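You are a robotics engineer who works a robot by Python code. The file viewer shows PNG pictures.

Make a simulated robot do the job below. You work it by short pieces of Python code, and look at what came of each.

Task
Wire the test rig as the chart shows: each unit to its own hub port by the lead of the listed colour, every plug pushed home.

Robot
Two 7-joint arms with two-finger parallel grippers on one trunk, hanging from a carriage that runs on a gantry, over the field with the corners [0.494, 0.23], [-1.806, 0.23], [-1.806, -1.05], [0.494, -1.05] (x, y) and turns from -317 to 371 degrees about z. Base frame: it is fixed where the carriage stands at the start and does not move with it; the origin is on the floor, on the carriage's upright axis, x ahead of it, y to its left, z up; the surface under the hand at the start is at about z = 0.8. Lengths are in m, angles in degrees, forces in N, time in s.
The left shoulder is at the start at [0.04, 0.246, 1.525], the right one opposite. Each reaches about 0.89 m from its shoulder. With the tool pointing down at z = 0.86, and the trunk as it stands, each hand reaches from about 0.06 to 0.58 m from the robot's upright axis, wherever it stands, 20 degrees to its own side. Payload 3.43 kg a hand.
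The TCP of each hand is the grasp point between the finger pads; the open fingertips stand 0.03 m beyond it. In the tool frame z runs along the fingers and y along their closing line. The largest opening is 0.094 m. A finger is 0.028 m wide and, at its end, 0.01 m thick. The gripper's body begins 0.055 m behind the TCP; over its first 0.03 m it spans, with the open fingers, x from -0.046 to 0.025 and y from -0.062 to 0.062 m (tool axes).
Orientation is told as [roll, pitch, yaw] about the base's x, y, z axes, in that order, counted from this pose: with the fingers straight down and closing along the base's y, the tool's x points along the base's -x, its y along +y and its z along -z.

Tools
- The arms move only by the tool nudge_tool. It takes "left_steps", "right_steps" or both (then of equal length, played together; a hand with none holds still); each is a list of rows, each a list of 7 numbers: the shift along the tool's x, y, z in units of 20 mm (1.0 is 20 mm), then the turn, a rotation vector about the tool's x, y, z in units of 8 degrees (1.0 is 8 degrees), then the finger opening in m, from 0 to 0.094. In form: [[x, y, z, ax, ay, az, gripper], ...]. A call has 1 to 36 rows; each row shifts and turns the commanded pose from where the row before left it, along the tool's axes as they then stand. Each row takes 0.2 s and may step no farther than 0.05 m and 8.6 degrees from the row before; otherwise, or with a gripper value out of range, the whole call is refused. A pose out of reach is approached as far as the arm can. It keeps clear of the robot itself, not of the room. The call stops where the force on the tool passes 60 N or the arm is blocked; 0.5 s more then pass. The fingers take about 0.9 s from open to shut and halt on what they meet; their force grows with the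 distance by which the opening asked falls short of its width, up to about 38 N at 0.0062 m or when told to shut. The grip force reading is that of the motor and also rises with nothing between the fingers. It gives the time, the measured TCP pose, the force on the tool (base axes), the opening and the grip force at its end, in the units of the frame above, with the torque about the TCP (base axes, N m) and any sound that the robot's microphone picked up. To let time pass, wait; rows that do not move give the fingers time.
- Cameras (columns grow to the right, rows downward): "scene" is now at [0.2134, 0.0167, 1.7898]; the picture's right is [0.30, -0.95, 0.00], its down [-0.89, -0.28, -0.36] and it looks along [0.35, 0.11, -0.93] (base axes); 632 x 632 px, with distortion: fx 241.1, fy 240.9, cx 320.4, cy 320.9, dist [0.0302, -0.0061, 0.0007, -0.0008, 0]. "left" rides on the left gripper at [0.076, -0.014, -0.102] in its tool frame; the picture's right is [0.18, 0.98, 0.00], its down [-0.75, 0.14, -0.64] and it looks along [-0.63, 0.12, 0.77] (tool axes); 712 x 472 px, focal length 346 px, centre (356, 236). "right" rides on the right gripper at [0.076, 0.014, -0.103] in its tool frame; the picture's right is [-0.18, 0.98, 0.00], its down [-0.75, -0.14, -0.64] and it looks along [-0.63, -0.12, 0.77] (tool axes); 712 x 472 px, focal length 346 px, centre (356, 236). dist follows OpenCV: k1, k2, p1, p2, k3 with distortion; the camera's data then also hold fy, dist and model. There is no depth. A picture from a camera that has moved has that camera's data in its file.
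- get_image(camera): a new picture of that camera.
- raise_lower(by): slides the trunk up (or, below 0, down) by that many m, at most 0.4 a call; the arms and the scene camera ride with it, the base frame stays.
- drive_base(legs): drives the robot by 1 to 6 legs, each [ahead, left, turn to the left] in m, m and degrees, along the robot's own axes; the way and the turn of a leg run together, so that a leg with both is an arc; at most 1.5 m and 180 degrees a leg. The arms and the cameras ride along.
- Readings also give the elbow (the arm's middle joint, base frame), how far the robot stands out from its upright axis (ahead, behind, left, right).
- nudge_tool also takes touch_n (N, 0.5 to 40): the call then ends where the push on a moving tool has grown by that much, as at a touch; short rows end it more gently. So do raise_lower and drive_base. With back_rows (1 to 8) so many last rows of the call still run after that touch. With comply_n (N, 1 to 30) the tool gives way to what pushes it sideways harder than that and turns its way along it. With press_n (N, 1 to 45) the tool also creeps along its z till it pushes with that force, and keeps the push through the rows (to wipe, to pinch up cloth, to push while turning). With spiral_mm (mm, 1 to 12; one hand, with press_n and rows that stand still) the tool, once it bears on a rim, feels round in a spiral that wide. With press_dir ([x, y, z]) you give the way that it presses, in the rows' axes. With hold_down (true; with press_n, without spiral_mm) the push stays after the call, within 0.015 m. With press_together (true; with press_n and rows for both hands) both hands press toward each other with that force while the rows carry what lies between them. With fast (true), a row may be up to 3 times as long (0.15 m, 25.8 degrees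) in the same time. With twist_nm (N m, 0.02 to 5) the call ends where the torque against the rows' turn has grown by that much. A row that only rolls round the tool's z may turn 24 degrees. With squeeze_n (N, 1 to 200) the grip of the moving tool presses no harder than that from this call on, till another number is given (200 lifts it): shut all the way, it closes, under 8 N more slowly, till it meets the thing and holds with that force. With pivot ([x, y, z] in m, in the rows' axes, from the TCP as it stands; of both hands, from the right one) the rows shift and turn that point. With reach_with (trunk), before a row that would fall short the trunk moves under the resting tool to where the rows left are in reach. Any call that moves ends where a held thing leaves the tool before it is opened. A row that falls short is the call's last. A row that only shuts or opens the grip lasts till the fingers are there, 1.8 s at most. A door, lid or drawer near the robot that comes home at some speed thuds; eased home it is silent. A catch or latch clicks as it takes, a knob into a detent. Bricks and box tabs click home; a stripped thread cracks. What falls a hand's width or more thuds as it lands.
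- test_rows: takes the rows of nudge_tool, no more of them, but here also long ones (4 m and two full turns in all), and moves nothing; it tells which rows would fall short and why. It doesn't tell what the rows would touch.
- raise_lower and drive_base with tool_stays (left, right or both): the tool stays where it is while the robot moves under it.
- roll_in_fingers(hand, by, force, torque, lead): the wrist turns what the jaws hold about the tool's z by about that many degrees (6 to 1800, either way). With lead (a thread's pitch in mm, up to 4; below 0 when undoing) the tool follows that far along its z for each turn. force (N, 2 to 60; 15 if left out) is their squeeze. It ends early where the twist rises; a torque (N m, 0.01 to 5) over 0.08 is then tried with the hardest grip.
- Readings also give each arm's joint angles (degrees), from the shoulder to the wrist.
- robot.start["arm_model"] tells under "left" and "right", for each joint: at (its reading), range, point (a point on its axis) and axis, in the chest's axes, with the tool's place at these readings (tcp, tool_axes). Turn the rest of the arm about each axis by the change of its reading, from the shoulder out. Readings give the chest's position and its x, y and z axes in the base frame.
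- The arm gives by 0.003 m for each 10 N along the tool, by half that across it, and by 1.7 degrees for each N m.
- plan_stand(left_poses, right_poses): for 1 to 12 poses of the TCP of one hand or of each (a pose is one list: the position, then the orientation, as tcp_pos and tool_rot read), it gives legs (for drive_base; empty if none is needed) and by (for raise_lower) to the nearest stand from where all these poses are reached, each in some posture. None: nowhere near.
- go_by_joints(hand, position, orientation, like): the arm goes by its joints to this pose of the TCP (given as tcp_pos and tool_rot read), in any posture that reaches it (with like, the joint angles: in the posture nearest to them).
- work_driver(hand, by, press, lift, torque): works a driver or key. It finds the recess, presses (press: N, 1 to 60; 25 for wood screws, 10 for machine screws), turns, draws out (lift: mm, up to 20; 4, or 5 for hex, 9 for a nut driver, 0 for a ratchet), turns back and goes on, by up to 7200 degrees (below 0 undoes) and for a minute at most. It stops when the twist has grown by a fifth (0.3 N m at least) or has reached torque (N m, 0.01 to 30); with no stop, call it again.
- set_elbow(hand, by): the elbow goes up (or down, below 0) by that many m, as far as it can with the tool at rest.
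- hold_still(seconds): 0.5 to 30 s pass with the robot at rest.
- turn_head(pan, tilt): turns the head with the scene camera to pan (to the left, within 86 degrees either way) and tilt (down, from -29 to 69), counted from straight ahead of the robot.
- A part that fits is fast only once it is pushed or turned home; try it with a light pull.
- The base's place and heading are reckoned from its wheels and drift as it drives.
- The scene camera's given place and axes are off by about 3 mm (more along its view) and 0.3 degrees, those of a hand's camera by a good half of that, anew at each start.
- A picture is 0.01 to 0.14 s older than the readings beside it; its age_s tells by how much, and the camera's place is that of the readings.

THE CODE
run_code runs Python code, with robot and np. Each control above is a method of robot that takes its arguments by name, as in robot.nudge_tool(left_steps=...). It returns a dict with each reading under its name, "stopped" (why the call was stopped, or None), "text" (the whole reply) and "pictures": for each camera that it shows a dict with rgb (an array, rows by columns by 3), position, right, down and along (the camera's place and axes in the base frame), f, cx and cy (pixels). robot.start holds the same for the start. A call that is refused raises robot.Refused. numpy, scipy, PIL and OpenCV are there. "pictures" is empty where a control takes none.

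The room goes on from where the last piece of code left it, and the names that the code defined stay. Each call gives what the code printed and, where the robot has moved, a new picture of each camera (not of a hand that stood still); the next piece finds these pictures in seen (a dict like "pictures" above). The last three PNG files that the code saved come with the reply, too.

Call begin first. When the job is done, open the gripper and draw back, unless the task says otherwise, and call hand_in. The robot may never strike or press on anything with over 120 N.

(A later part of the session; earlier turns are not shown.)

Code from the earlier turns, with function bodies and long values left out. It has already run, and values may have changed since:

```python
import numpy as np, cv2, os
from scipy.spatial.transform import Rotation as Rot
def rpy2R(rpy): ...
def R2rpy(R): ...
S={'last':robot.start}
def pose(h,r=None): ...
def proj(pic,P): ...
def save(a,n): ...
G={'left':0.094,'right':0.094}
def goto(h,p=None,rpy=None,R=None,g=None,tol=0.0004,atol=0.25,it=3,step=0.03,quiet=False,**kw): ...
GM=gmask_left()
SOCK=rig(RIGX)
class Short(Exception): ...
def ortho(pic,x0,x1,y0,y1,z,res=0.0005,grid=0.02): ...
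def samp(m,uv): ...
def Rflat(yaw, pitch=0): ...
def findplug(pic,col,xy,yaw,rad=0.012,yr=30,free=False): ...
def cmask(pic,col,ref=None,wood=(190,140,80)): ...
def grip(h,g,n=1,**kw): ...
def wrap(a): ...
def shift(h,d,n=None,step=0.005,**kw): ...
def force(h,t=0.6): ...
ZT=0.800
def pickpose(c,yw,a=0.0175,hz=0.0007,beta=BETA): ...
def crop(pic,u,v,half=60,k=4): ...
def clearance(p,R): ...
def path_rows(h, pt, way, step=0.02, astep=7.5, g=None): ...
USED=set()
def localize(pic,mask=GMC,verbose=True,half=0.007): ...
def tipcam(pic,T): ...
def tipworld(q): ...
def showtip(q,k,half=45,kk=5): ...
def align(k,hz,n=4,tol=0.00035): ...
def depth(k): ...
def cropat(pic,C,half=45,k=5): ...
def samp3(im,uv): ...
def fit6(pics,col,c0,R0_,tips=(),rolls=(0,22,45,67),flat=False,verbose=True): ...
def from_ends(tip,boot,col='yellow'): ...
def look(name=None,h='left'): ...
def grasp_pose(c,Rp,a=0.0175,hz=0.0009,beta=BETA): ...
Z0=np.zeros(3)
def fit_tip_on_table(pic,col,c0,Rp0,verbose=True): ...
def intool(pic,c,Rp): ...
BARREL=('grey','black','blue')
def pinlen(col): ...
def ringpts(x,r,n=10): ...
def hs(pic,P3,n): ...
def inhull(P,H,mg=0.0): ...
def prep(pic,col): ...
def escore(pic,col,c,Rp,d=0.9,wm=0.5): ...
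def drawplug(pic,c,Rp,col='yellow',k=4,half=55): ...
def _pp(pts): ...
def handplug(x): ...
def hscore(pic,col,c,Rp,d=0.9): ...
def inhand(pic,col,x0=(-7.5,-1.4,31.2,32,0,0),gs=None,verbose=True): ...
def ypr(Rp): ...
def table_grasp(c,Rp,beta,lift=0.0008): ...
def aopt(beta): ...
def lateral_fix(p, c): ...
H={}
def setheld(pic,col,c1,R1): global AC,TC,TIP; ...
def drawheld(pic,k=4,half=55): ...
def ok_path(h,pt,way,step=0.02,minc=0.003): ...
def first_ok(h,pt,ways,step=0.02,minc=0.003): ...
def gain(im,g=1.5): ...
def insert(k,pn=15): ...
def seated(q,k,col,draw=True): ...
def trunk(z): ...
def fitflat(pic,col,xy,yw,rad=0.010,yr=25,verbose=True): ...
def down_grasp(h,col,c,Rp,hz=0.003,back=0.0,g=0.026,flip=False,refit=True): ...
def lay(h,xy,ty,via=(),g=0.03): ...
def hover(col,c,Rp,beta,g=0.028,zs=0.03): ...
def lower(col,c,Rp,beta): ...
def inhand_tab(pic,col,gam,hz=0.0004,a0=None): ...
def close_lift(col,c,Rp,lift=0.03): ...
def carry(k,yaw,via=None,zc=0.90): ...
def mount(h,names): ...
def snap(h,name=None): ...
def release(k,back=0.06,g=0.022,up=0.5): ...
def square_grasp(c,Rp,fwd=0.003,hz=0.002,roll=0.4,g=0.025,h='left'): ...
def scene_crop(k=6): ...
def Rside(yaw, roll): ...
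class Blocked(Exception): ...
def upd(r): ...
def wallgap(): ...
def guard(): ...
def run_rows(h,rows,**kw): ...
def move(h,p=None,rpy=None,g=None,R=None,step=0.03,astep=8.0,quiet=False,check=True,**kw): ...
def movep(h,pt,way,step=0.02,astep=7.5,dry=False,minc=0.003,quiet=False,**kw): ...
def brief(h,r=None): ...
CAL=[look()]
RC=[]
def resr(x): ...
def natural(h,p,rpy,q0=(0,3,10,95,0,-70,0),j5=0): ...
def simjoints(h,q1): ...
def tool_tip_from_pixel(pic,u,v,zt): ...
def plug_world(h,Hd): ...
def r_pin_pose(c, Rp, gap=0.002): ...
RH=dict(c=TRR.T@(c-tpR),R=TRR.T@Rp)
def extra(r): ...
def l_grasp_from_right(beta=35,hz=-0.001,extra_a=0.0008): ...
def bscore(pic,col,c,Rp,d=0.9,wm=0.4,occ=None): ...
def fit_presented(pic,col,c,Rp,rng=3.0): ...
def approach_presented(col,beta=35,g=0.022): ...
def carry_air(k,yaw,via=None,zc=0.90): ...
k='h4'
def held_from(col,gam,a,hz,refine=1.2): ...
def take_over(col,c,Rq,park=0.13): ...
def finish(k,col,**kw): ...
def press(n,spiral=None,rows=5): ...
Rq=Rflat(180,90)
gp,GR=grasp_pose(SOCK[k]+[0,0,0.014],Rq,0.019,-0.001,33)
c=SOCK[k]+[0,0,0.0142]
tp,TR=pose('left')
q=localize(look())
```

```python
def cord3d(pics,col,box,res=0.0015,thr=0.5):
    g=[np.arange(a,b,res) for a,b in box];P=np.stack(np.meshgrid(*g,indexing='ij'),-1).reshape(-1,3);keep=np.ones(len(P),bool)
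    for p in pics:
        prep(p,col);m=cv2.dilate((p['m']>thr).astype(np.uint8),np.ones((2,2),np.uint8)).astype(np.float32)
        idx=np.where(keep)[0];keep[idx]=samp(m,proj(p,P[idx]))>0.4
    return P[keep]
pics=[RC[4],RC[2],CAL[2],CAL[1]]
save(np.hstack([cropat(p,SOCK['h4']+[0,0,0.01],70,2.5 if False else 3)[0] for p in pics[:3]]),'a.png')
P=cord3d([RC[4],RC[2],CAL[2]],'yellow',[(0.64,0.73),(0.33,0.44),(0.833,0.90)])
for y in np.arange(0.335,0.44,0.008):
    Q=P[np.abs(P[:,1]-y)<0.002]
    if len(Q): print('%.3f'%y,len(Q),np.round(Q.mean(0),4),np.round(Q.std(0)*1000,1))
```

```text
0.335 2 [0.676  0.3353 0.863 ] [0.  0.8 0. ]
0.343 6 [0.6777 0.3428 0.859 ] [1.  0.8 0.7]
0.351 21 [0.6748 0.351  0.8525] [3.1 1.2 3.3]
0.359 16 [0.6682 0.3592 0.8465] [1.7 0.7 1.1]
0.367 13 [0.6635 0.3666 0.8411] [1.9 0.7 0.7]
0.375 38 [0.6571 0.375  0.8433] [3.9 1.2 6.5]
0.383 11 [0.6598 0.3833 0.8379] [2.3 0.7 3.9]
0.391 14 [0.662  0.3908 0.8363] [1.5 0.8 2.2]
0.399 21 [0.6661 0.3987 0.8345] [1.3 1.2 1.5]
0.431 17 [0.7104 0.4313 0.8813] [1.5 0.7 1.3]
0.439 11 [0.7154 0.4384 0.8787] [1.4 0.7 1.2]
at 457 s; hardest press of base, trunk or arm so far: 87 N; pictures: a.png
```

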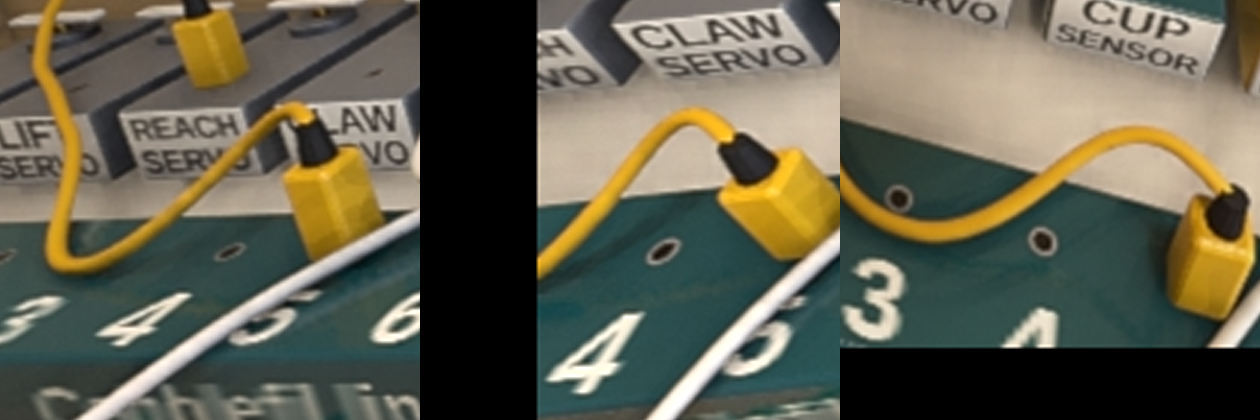

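```python
tp,TR=pose('left');shift('left',-TR[:,2]*0.04,step=0.006,touch_n=4)
def grasp_seated(k,yaw,gapz=0.0,beta=33,a=0.0195,g=0.020,back=0.04):
    Rq=Rflat(yaw+180,90);c=SOCK[k]+[0,0,0.012+gapz];gp,GR=grasp_pose(c,Rq,a,-0.001,beta);gp=gp+GR[:,1]*0.0006
    G['left']=g
    r=movep('left',Z0,[(gp-GR[:,2]*back,GR)],quiet=True,touch_n=5)
    for b in(0.015,0.0):
        q=localize(look(),verbose=False);r=shift('left',gp-GR[:,2]*b-q['tcp'][0],step=0.003,touch_n=4)
    q=localize(look(),verbose=False);e=gp-q['tcp'][0]
    if np.linalg.norm(e)>0.0012: shift('left',e,step=0.002,touch_n=4);q=localize(look(),verbose=False)
    intool(q,c,Rq);return q,c,Rq
q,c,Rq=grasp_seated('h5',0)
grip('left',0.0,squeeze_n=15);brief('left')
def turn_about(k,deg,step=3,**kw):
    tp,TR=pose('left');P=SOCK[k]+[0,0,0.012];pt=TR.T@(P-tp)
    rows,cl=path_rows('left',pt,[(P,Rot.from_euler('z',deg,degrees=True).as_matrix()@TR)],0.02,step)
    t=robot.test_rows(left_steps=rows)['text']
    if 'every row' not in t: raise Short(t)
    r=upd(robot.nudge_tool(left_steps=rows,**kw));extra(r);brief('left');print(r['left_moment'],r['stopped']);guard()
if S['last']['left_finger_gap']<0.0122: turn_about('h5',-12,step=2,twist_nm=0.15)
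p=look();save(gain(crop(p,380,170,110,3),1.3),'a.png')
```

```text
(touch)
  (touch)
  in tool: centre [-3.9 -0.3 32. ] gamma 32.7 side -0.2 corner A: a=19.1 hz=-1.4
L [0.6466, 0.3214, 0.871] [0.2, -32.6, 0.2] F [-1.7, -0.5, 1.6] gap 0.0113 J [-10, 11, 2, 89, -13, -45, 15] wall 0.25
L [0.6472, 0.3256, 0.8709] [-0.5, -33.2, -11.8] F [-0.5, -2.4, 0.3] gap 0.011 J [-8, 14, 6, 86, -28, -41, 15] wall 0.20
[-0.06, 0.06, -0.05] None
at 470 s; hardest press of base, trunk or arm so far: 87 N; pictures: scene, right, left, a.png
```

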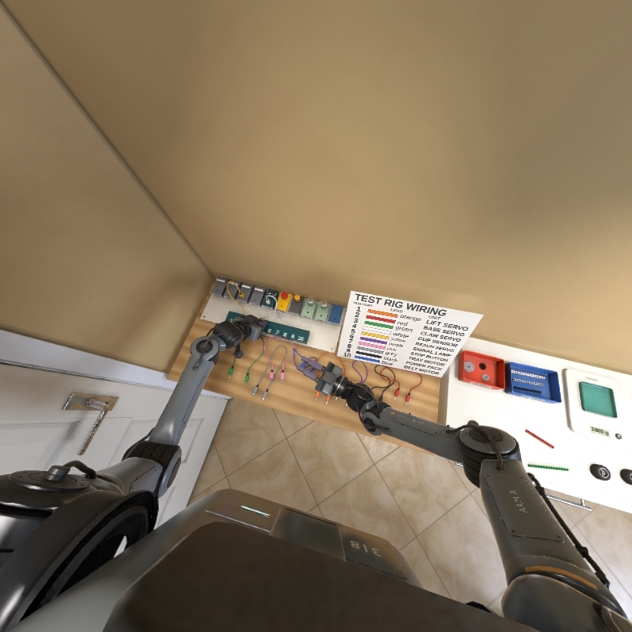

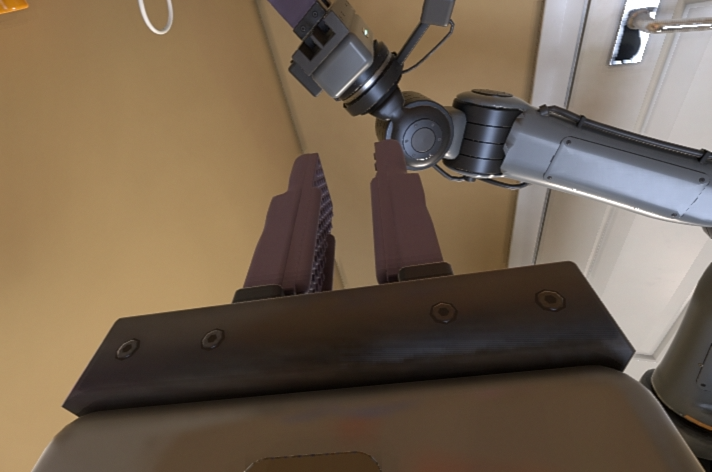

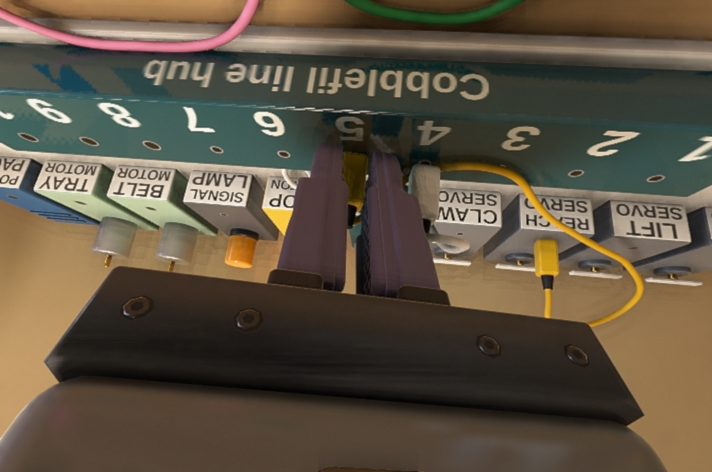

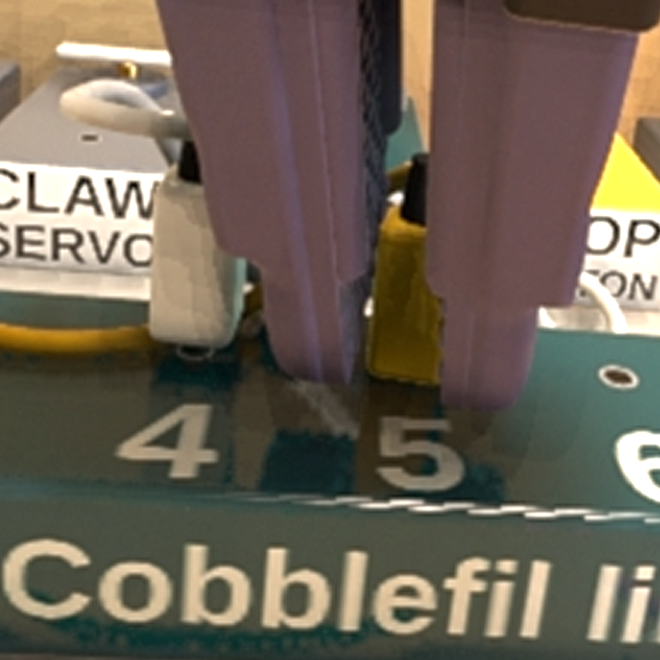

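```python
turn_about('h5',-18,step=2,twist_nm=0.15)
grip('left',0.017);tp,TR=pose('left');H['yaw_h5']=R2rpy(TR)[2]
shift('left',(-TR[:,2]+[0,0,0.5])*0.05,step=0.005,touch_n=5)
movep('left',Z0,[([0.62,0.35,0.95],rpy2R([0,-15,0]))]);grip('left',0.08)
p=look();q=localize(p,mask=GM);save(gain(cropat(q,SOCK['h4']+[0.01,0,0.01],110,4)[0],1.2),'a.png')
```

```text
L [0.6493, 0.333, 0.8704] [-0.4, -33.3, -29.6] F [1.2, -1.1, 0.5] gap 0.011 J [-4, 20, 6, 79, -45, -34, 11] wall 0.15
[-0.06, -0.03, -0.05] None
L [0.6211, 0.3486, 0.9486] [0.1, -15.0, -0.1] F [0.3, 0.1, 0.2] gap 0.0173 J [-1, 13, 15, 96, -68, -72, 55] wall 0.17
 loc h1:0.0 h2:0.0 h6:0.1 h7:0.0 h8:0.0 h9:0.0 h10:0.0 d [-0.2 -0.2  0.2] [0.04 0.   0.01]
at 480 s; hardest press of base, trunk or arm so far: 87 N; pictures: scene, right, left, a.png
```

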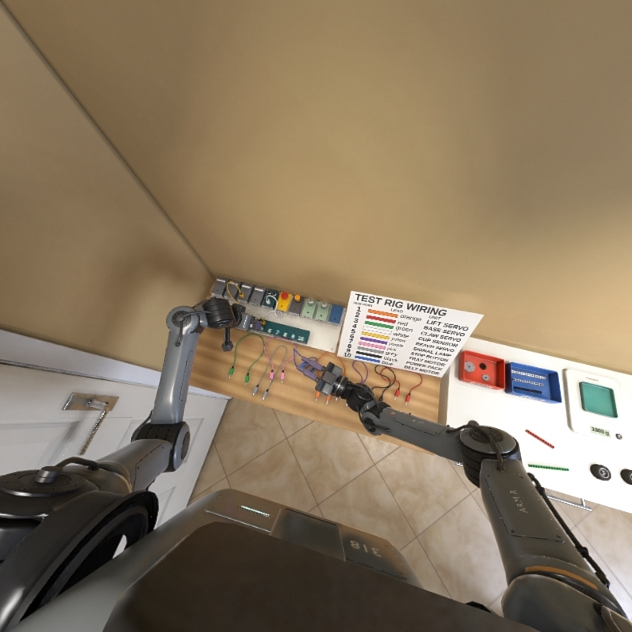

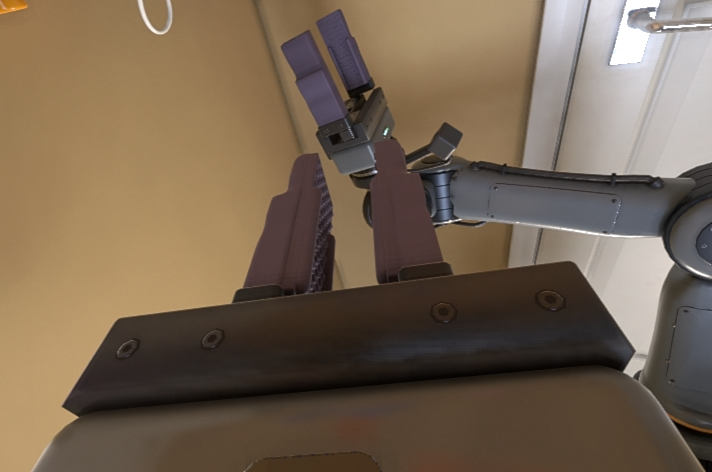

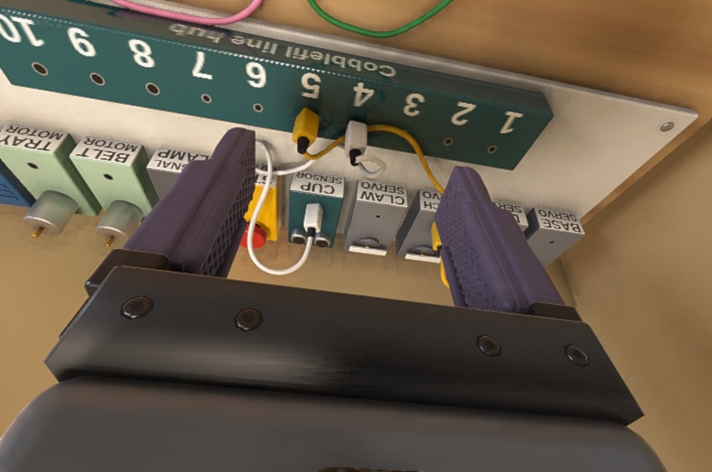

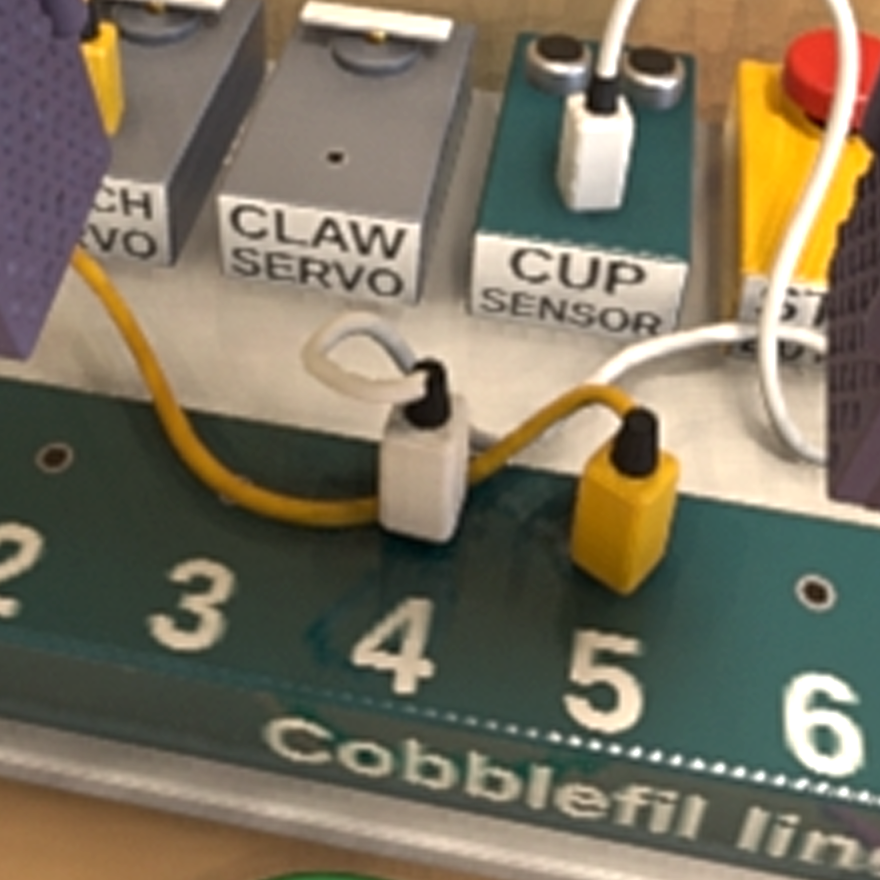

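```python
movep('right',Z0,[([0.48,-0.03,0.97],Rside(75,0))],quiet=True)
q,c,Rq=grasp_seated('h5',58,g=0.019)
save(gain(crop(q,352,175,70,4),1.3),'a.png')
grip('left',0.0,squeeze_n=15);brief('left')
if S['last']['left_finger_gap']<0.0125:
    turn_about('h5',-33,step=3,twist_nm=0.2);turn_about('h5',-33,step=3,twist_nm=0.2)
```

```text
in tool: centre [-4.4 -1.2 32.5] gamma 32.7 side -0.1 corner A: a=19.3 hz=-0.8
L [0.6563, 0.3031, 0.8717] [-0.2, -32.6, 58.0] F [1.5, -0.4, -0.7] gap 0.0115 J [13, 28, -48, 80, 15, -76, 89] wall 0.16
L [0.6465, 0.3118, 0.8709] [-0.1, -32.5, 25.0] F [2.9, -0.1, 0.0] gap 0.0115 J [8, 39, -47, 89, 0, -56, 79] wall 0.10
[-0.01, -0.07, -0.02] None
L [0.6458, 0.324, 0.8715] [0.3, -32.8, -8.3] F [2.8, 0.3, -0.7] gap 0.0115 J [11, 50, -51, 88, -13, -31, 66] wall 0.06
[0.0, -0.03, -0.03] None
Traceback (most recent call last):
  File "code97", line 7, in <module>
    turn_about('h5',-33,step=3,twist_nm=0.2);turn_about('h5',-33,step=3,twist_nm=0.2)
                                             ~~~~~~~~~~^^^^^^^^^^^^^^^^^^^^^^^^^^^^^^
  File "code95", line 19, in turn_about
    r=upd(robot.nudge_tool(left_steps=rows,**kw));extra(r);brief('left');print(r['left_moment'],r['stopped']);guard()
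                                                                                                              ~~~~~^^
  File "code74", line 5, in guard
    if r['left_elbow'][1]>0.49: raise Blocked('guard: elbow at y %.3f'%r['left_elbow'][1])
                                ^^^^^^^^^^^^^^^^^^^^^^^^^^^^^^^^^^^^^^^^^^^^^^^^^^^^^^^^^^
Blocked: guard: elbow at y 0.494
at 500 s; hardest press of base, trunk or arm so far: 87 N; pictures: scene, right, left, a.png
```

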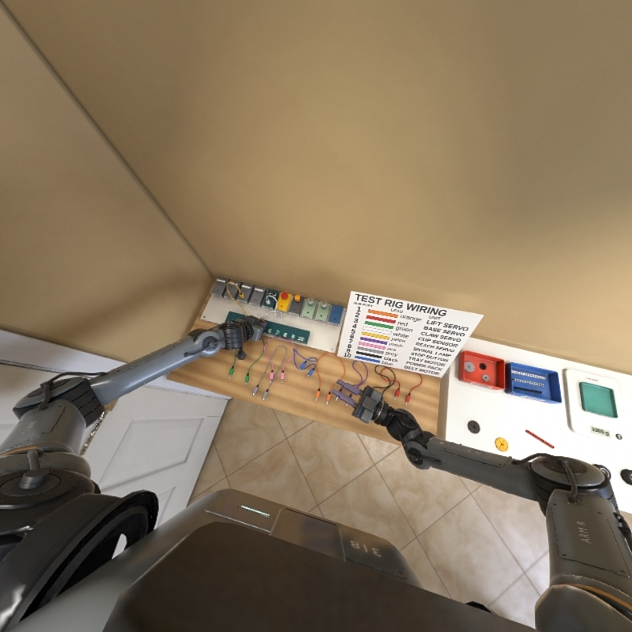

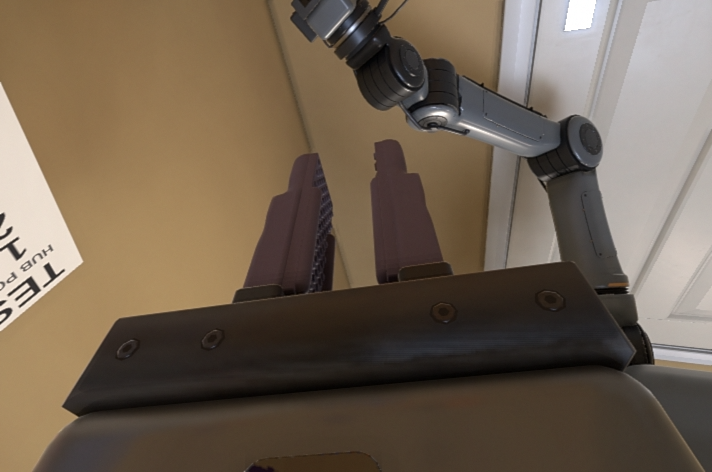

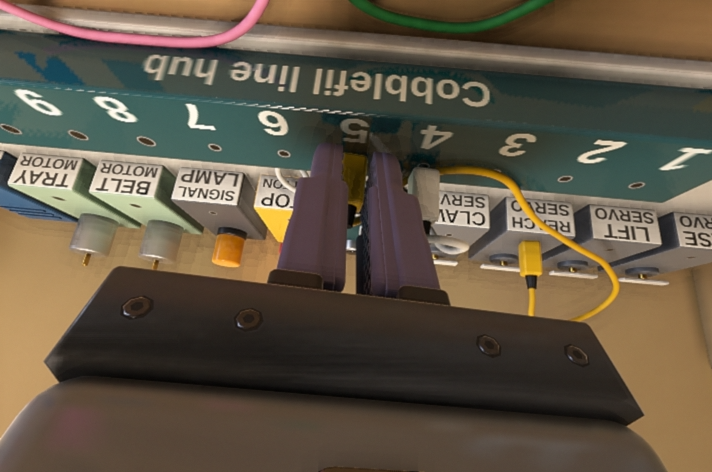

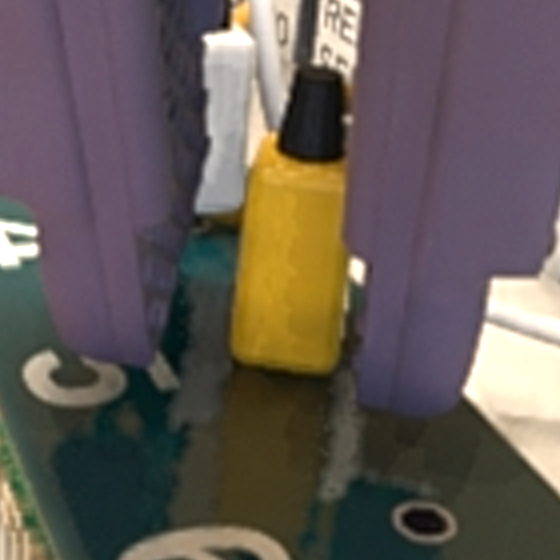

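```python
def guard():
    r=S['last']
    if r['left_elbow'][1]>0.45 and not H.get('contact'):
        r=upd(robot.set_elbow(hand='left',by=-0.05));print('  elbow lowered to',r['left_elbow'])
    if r['left_elbow'][1]>0.505: raise Blocked('guard: elbow at y %.3f'%r['left_elbow'][1])
    if wallgap()<0.02: raise Blocked('guard: wall gap %.3f'%wallgap())
press(10,rows=3)
grip('left',0.019);tp,TR=pose('left');H['yaw_h5']=R2rpy(TR)[2]
shift('left',(-TR[:,2]+[0,0,0.3])*0.04,step=0.005,touch_n=5)
r=upd(robot.set_elbow(hand='left',by=-0.12));brief('left');print(r['left_elbow'])
movep('left',Z0,[([0.62,0.35,0.95],rpy2R([0,-20,0]))]);grip('left',0.08)
p=look();q=localize(p,mask=GM);save(gain(cropat(q,SOCK['h4']+[0.01,0,0.01],110,3)[0],1.2),'a.png')
```

```text
L [0.6224, 0.3285, 0.9116] [0.3, -32.5, -8.6] F [0.3, 0.1, -0.8] gap 0.0194 J [-14, 17, 5, 98, -29, -47, 25] wall 0.20
[0.1745, 0.3566, 1.1429]
L [0.6201, 0.3478, 0.95] [-0.4, -20.1, 0.2] F [0.4, 0.8, 0.0] gap 0.0194 J [-6, 10, 17, 100, -52, -70, 40] wall 0.18
 loc h1:0.0 h2:0.0 h6:0.1 h7:0.0 h8:0.0 h9:0.0 h10:0.0 d [ 0.3 -0.8  0.5] [ 0.03 -0.03  0.01]
at 509 s; hardest press of base, trunk or arm so far: 87 N; pictures: scene, left, a.png
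```

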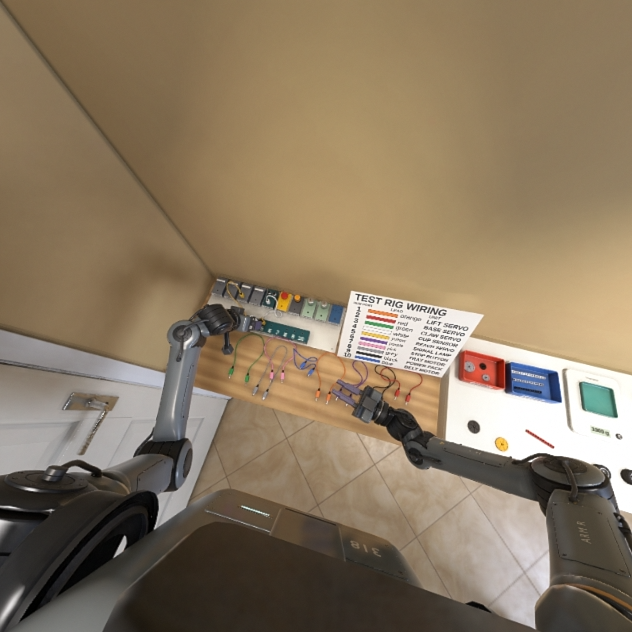

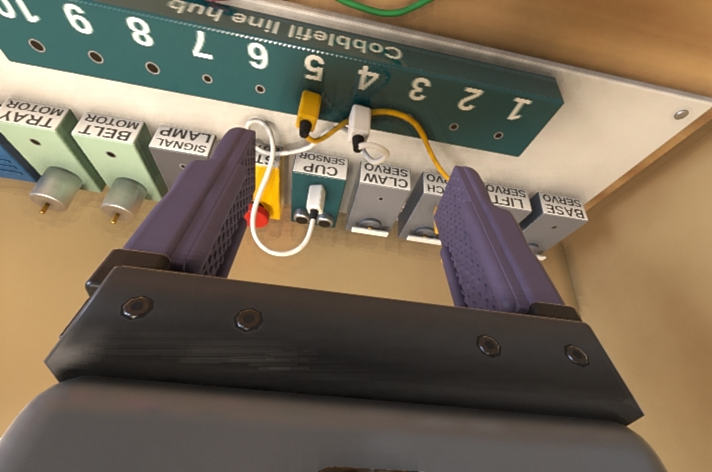

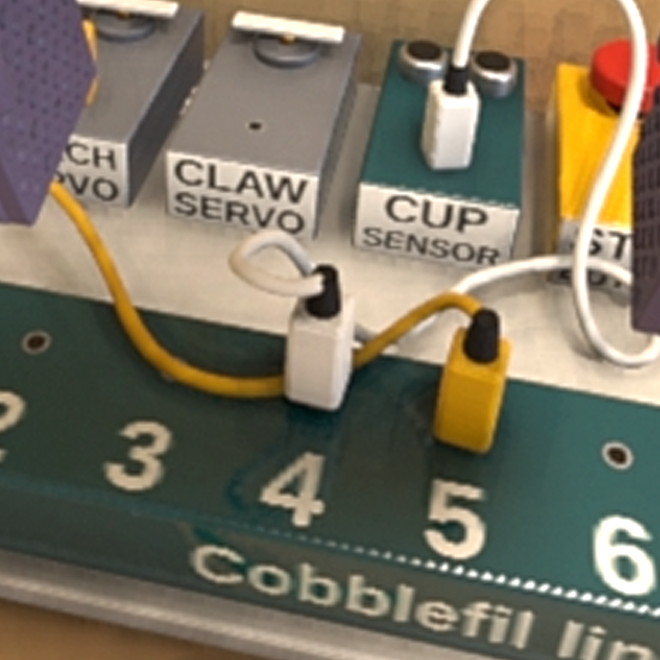

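```python
G['left']=0.0;grip('left',0.001,squeeze_n=15)
RV=rpy2R([0,0,0]);FT=np.array([0,0,0.03])
movep('left',FT,[([0.635,0.388,0.88],RV),([0.635,0.388,0.845],RV)],step=0.012,quiet=True,touch_n=4)
q=localize(look(),verbose=True);tp,TR=q['tcp'];T=tp+TR@FT;print(T)
shift('left',np.array([0.640,0.388,0.839])-T,step=0.002,touch_n=3)
r=shift('left',[0,0,-0.008],step=0.0007,touch_n=2.5);brief('left')
shift('left',[0,0,0.002]);brief('left')
p=look();save(gain(crop(p,352,175,90,3),1.3),'a.png')
```

```text
loc h1:0.0 h6:0.0 h7:0.0 LAMP:0.0 d [-0.5 -1.1  1.2] [-0.04  0.04  0.11]
[0.63518151 0.38806663 0.84617129]
  (touch)
L [0.6395, 0.3877, 0.8638] [0.2, 0.0, 0.0] F [-0.5, -0.5, -0.5] gap 0.0 J [11, 14, 12, 66, -50, -75, 34] wall 0.15
L [0.6389, 0.3882, 0.866] [0.2, 0.0, 0.0] F [1.0, -0.5, -0.4] gap 0.0 J [11, 14, 13, 67, -51, -76, 35] wall 0.15
at 524 s; hardest press of base, trunk or arm so far: 87 N; pictures: scene, left, a.png
```

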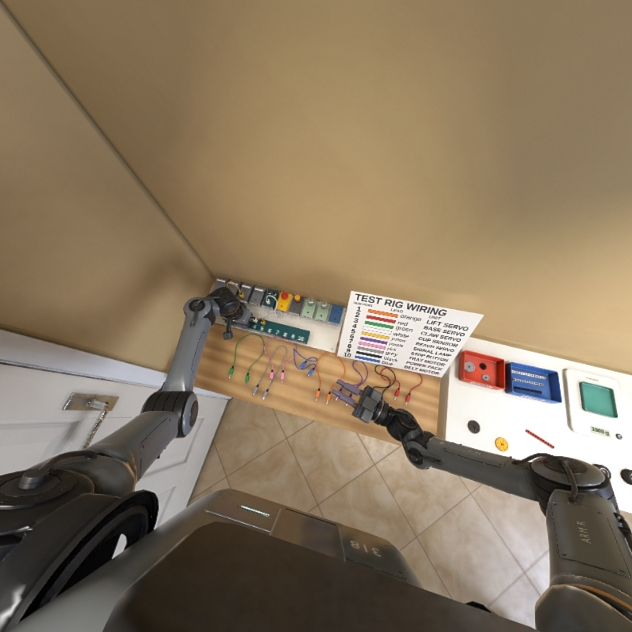

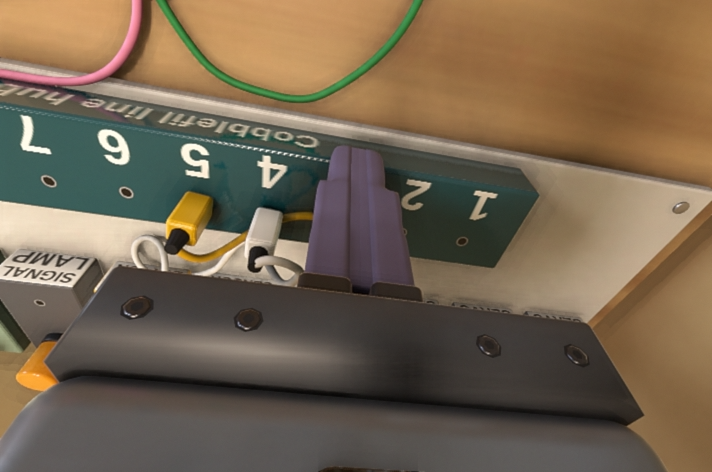

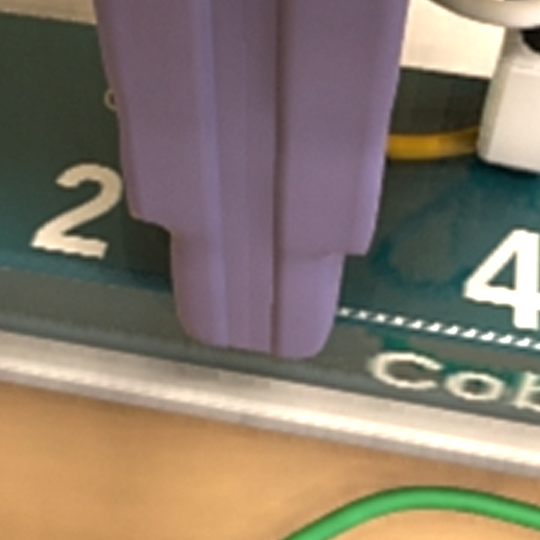

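```python
shift('left',[0,0,-0.0011])
r=shift('left',[0.042,0,0],step=0.002,touch_n=4);brief('left')
upd(robot.hold_still(seconds=0.5))
shift('left',[0,0,0.045],step=0.005,touch_n=4)
movep('left',Z0,[([0.62,0.36,0.95],rpy2R([0,-20,0]))],quiet=True);grip('left',0.08)
p=look();q=localize(p,mask=GM);save(gain(cropat(q,SOCK['h4']+[0.01,0,0.01],110,3)[0],1.2),'a.png')
```

```text
L [0.6824, 0.3881, 0.866] [0.2, 0.0, 0.0] F [0.7, 0.6, -0.1] gap 0.0 J [19, 16, 8, 56, -45, -73, 31] wall 0.15
 loc h1:0.0 h2:0.0 h3:0.0 h6:0.0 h7:0.0 h8:0.0 h9:0.0 d [-0.2  0.6 -0.5] [ 0.08  0.02 -0.04]
at 534 s; hardest press of base, trunk or arm so far: 87 N; pictures: scene, left, a.png
```

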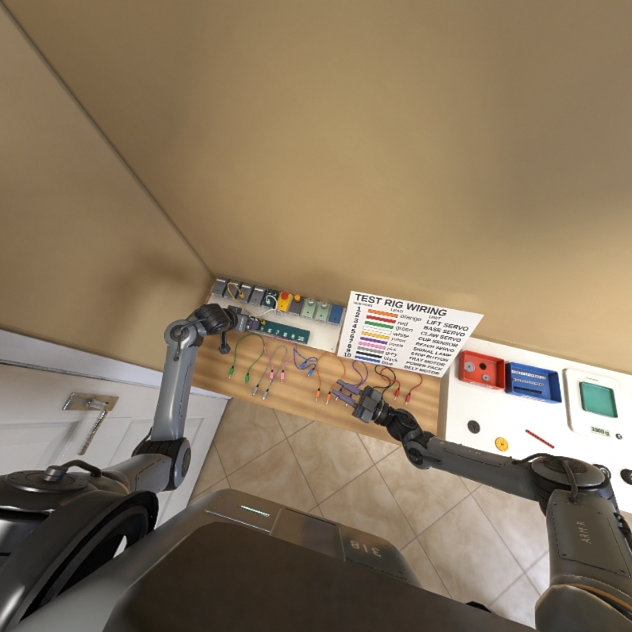

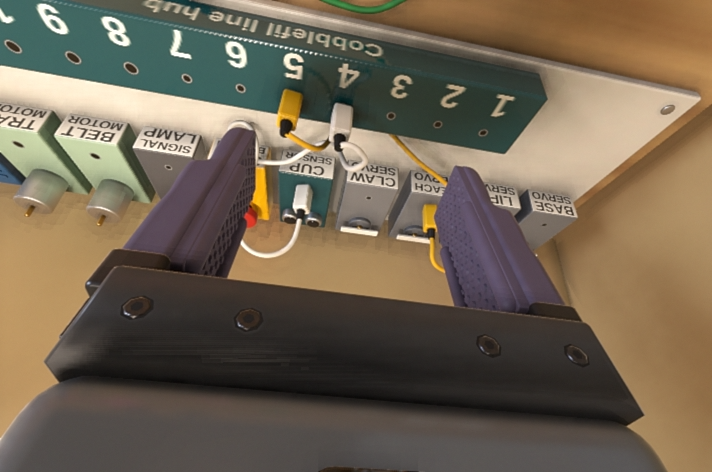

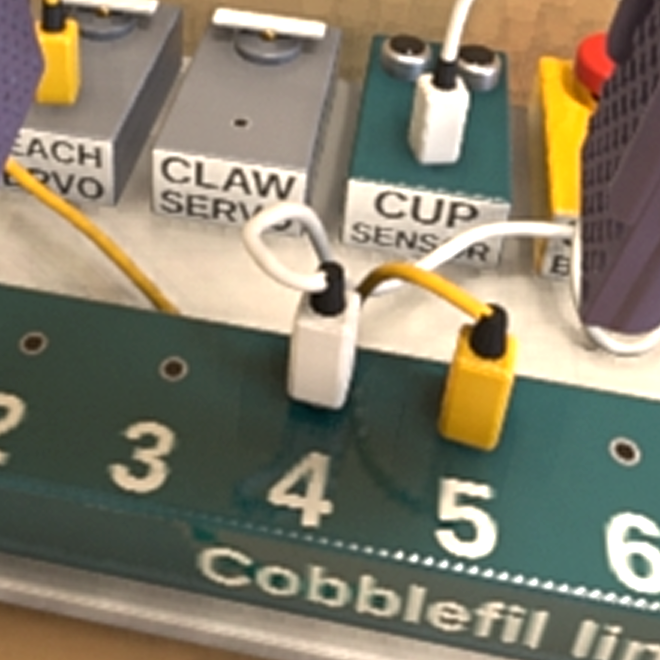

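```python
k='h4'
q,c,Rq=grasp_seated(k,0,gapz=0.0035,a=0.0185)
grip('left',0.0,squeeze_n=200);brief('left')
q=localize(look(),verbose=False);setheld(q,'white',c,Rq)
r=press(16,rows=8);brief('left');q=depth(k)
grip('left',0.020);USED.add(k);H['yaw_h4']=0;tp,TR=pose('left');shift('left',-TR[:,2]*0.03,step=0.004,touch_n=4)
q=localize(look());save(gain(np.hstack([cv2.resize(seated(q,k,'white'),(480,480)),cv2.resize(seated(q,'h5','yellow'),(480,480))]),1.3),'a.png')
```

```text
in tool: centre [-4.6 -0.9 31.5] gamma 32.9 side 0.1 corner A: a=18.4 hz=-1.1
L [0.6451, 0.3545, 0.8748] [-0.4, -33.0, 0.0] F [0.9, -0.9, 0.1] gap 0.0106 J [-10, 18, 2, 88, -20, -42, 24] wall 0.20
  held white tip [ 9.9  0.1 53.2] gamma 32.9
L [0.6464, 0.3534, 0.8693] [-0.5, -33.3, 0.0] F [-4.2, -3.9, 15.0] gap 0.0106 J [-10, 18, 2, 87, -19, -41, 24] wall 0.20
tip-socket mm [  0.29  -0.1  -14.26] 8
 loc h1:0.0 h2:0.0 h3:0.0 h6:0.0 STOP:0.1 h7:0.1 LAMP:0.1 h8:0.1 d [-0.6 -0.5  1.3] [ 0.08 -0.01  0.06]
 seat h4 white gap mm 0.2 (edge 21)
 seat h5 yellow gap mm 0.6 (edge 23)
at 550 s; hardest press of base, trunk or arm so far: 87 N; pictures: scene, left, a.png
```

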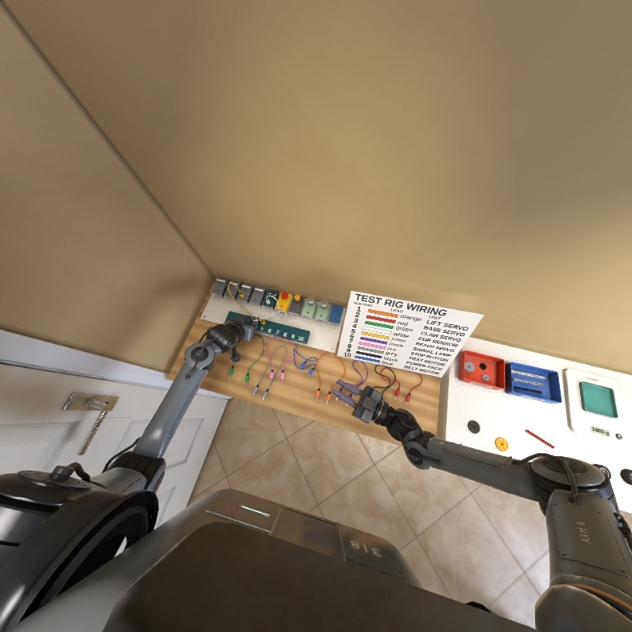

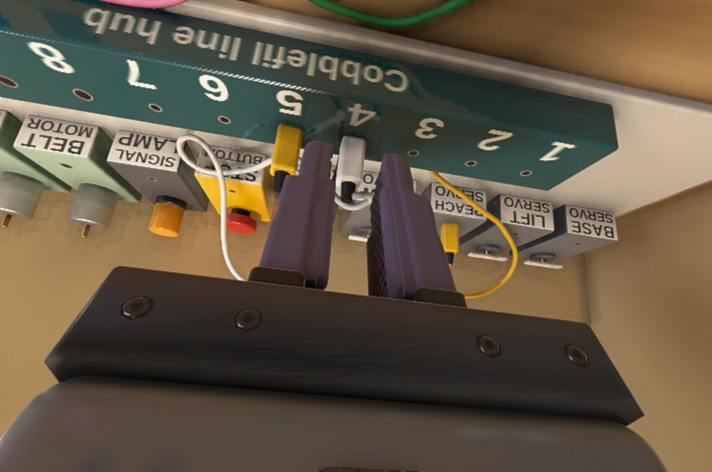

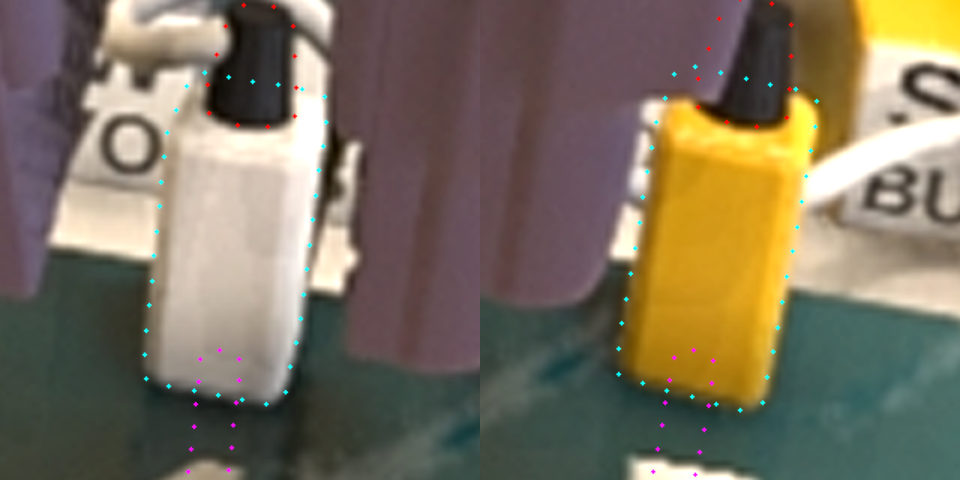

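```python
def pull_test(k,col,yaw,fmax=3.0):
    q,c,Rq=grasp_seated(k,yaw,a=0.0195,back=0.025)
    grip('left',0.0,squeeze_n=200);f0=force('left',1.0);f0=np.array(S['last']['left_mean force'])
    q=localize(look(),verbose=False);setheld(q,col,c,Rq)
    for i in range(6):
        shift('left',[0,0,0.0006]);force('left',0.8);f=np.array(S['last']['left_mean force'])
        q=localize(snap('left'),verbose=False);print('   pull',np.round(f,1),'out mm %.2f'%((tipworld(q)[0][2]-SOCK[k][2]+pinlen(col))*1000))
        if f[2]<-fmax: break
    press(14,rows=6);depth(k)
    grip('left',0.020);tp,TR=pose('left');shift('left',-TR[:,2]*0.04,step=0.005,touch_n=4)
pull_test('h4','white',0)
```

```text
in tool: centre [-3.8 -1.2 32.9] gamma 33.1 side -0.1 corner A: a=20.0 hz=-1.0
  held white tip [ 9.9  0.6 55. ] gamma 32.9
   pull [ 1.7 -2.3 -0. ] out mm 0.00
   pull [ 0.3 -1.9 -2.2] out mm 0.01
   pull [-0.9 -2.  -3.2] out mm 0.01
tip-socket mm [  0.62   0.1  -14.24] 8
at 568 s; hardest press of base, trunk or arm so far: 87 N; pictures: scene, left
```

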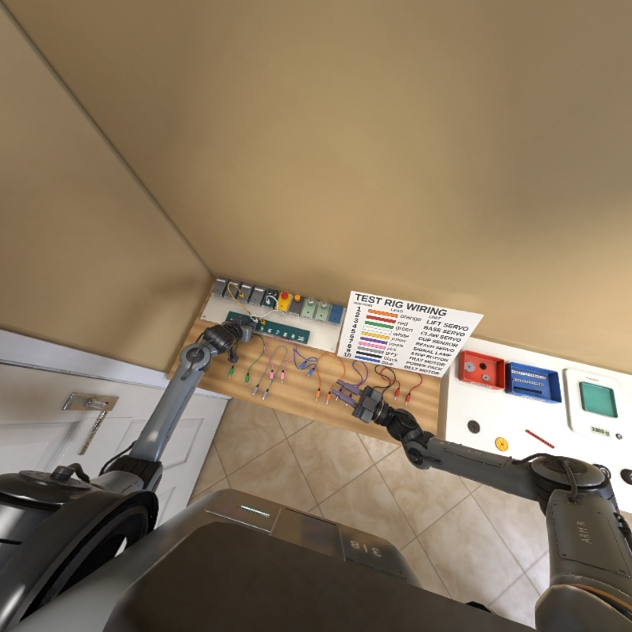

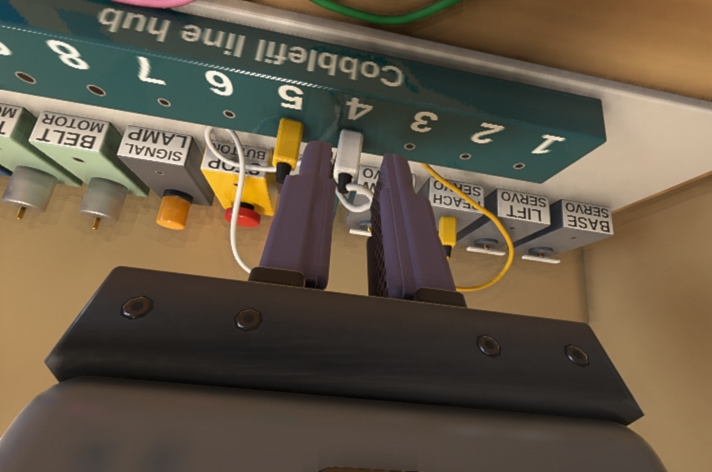

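```python
def park_left():
    w=first_ok('left',Z0,[[([0.53,0.41,0.99],rpy2R([0,-35,0]))],[([0.57,0.41,0.96],pose('left')[1]),([0.53,0.41,0.99],rpy2R([0,-35,0]))]]);movep('left',Z0,w)
park_left()
def r_to_view(x,y,z=0.90,yaw=0,g=0.06):
    G['right']=g;end=[([x,y,z],rpy2R([0,0,yaw]))];p0,Ra=pose('right')
    ways=[end]+[[([(x+p0[0])/2,(y+p0[1])/2,zz],rpy2R([0,pt_,yy]))]+end for zz in(0.93,0.97) for pt_ in(-30,-15,-45) for yy in(40,10,70)]
    movep('right',Z0,first_ok('right',Z0,ways));return look(h='right')
p=r_to_view(0.47,0.04,0.90)
save(ortho(p,0.42,0.66,-0.10,0.22,0.806,0.0004),'a.png')
```

```text
path 0 ok
L [0.5303, 0.4071, 0.9898] [0.2, -34.7, 0.1] F [-0.2, -0.3, 0.0] gap 0.0198 J [-33, 20, 23, 119, -43, -44, 42] wall 0.13
  path 0 ok
R [0.4682, 0.0408, 0.9011] [0.0, -0.1, 0.2] F [-0.6, 0.2, -0.3] gap 0.0598 J [31, 6, -73, 81, -82, -59, 151] wall 0.13
at 575 s; hardest press of base, trunk or arm so far: 87 N; pictures: scene, right, left, a.png
```

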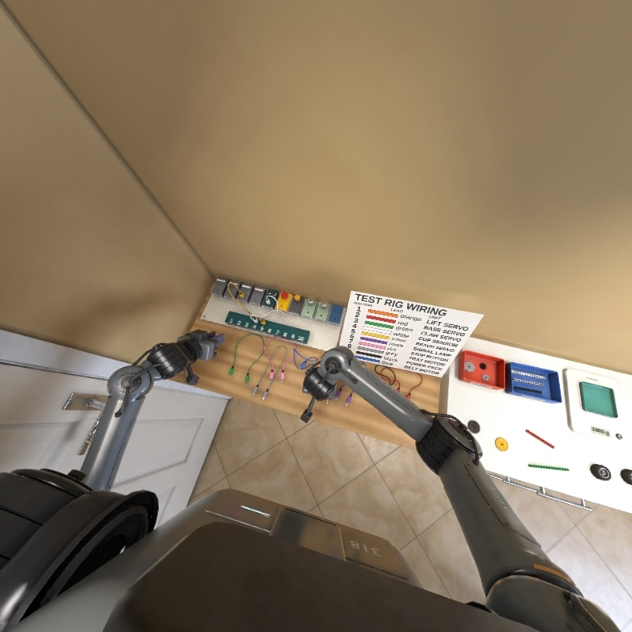

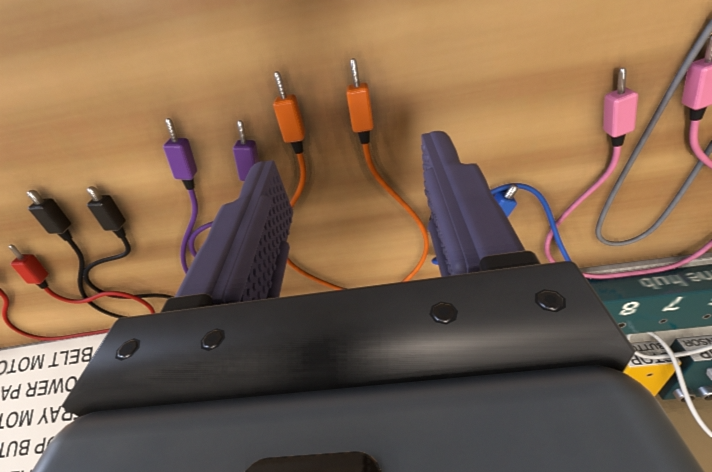

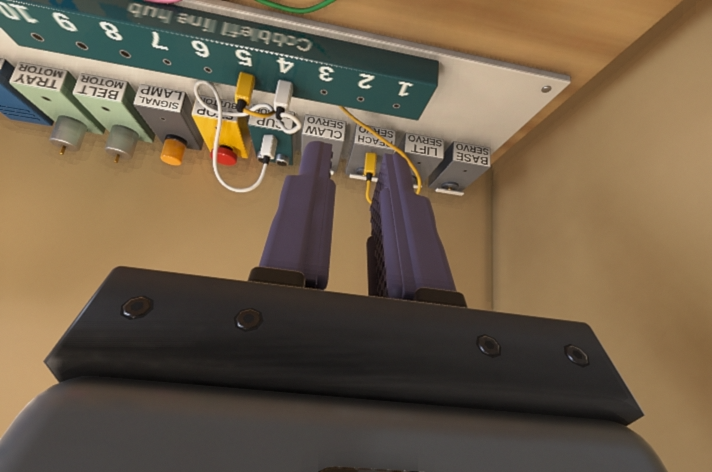

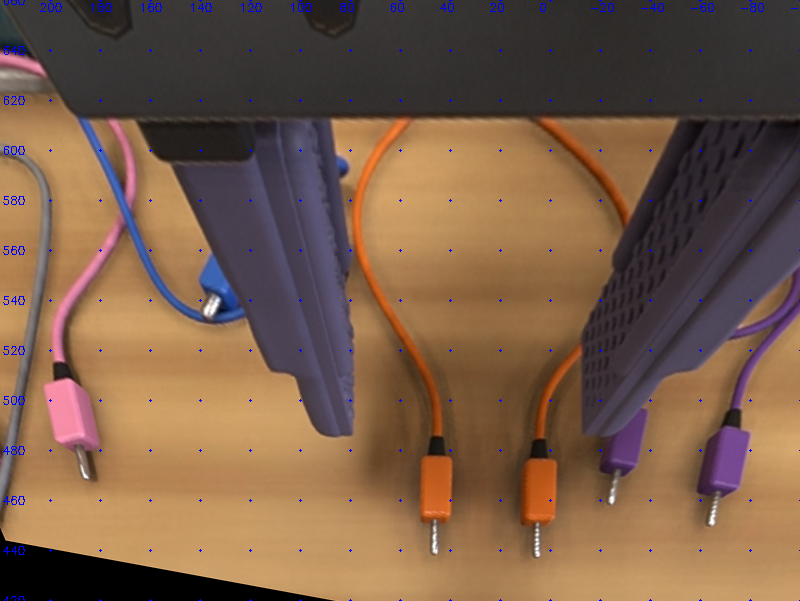

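```python
r=upd(robot.set_elbow(hand='right',by=-0.05));brief('right')
def r_pin_pick(col,c,Rp,gap=0.0018,g=0.020):
    def tgt(c,Rp,z):
        d=Rflat(ypr(Rp)[0])[:,0];return np.r_[(c+d*(0.012+gap+0.014))[:2],ZT+0.03+z],rpy2R([0,0,wrap(ypr(Rp)[0]-180)])
    G['right']=g
    P,R=tgt(c,Rp,0.03);movep('right',Z0,[(P,R)],quiet=True)
    p=look(h='right');c,Rp=fitflat(p,col,c[:2],ypr(Rp)[0],rad=0.005,yr=10);ims=[drawplug(p,c,Rp,col,3,50)]
    P,R=tgt(c,Rp,0.014);goto('right',P,R=R,it=1,step=0.008,quiet=True)
    p=look(h='right');c,Rp=fitflat(p,col,c[:2],ypr(Rp)[0],rad=0.003,yr=5);P,R=tgt(c,Rp,0.004)
    shift('right',P-p['tcp'][0],step=0.003,touch_n=4)
    shift('right',[0,0,-0.007],step=0.0007,touch_n=2.5);print('  touch z %.4f'%pose('right')[0][2])
    shift('right',[0,0,0.0015])
    for i in range(2):
        p=look(h='right');c,Rp=fitflat(p,col,c[:2],ypr(Rp)[0],rad=0.003,yr=5);tp,TR=p['tcp'];ct=TR.T@(c-tp);print('  in right tool',np.round(ct*1000,1))
        e=np.array([ct[0]+0.026+gap,ct[1],0])
        if np.abs(e).max()<0.001 or np.abs(e).max()>0.005 or i: break
        shift('right',TR@e,step=0.002)
    ims.append(drawplug(p,c,Rp,col,3,50));H['im']=np.hstack(ims)
    if ct[0]>-0.0262 or ct[0]<-0.0305: raise Short('pin placement')
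    grip('right',0.0,squeeze_n=200);brief('right')
    gp_=S['last']['right_finger_gap']
    if not (0.003<gp_<0.006 if col in BARREL else 0.001<gp_<0.004): raise Short('gap')
    RH.update(c=np.array([ct[0],0,0.0248]),R=np.diag([1,-1,-1.]))
c,Rp=fitflat(p,'orange',(0.463,0.005),180)
r_pin_pick('orange',c,Rp)
shift('right',[0,0,0.05],step=0.01)
save(H['im'],'a.png')
```

```text
R [0.4684, 0.0407, 0.8994] [0.1, 0.0, 0.3] F [0.3, -0.8, 0.2] gap 0.0598 J [29, 6, -70, 81, -83, -61, 149] wall 0.13
  orange flat at [0.4631 0.005 ] yaw 179.2 score 1.25
  orange flat at [0.4628 0.0052] yaw 179.4 score 1.00
  orange flat at [0.4634 0.0049] yaw 179.5 score 0.91
  (touch)
  touch z 0.8306
  orange flat at [0.4636 0.0056] yaw 178.1 score 0.62
  in right tool [-27.1  -0.3  24. ]
R [0.4362, 0.0036, 0.8302] [-0.1, 0.0, -0.3] F [-0.1, -0.4, -0.7] gap 0.0021 J [25, 13, -78, 80, -61, -58, 134] wall 0.13
at 586 s; hardest press of base, trunk or arm so far: 87 N; pictures: scene, right, a.png
```

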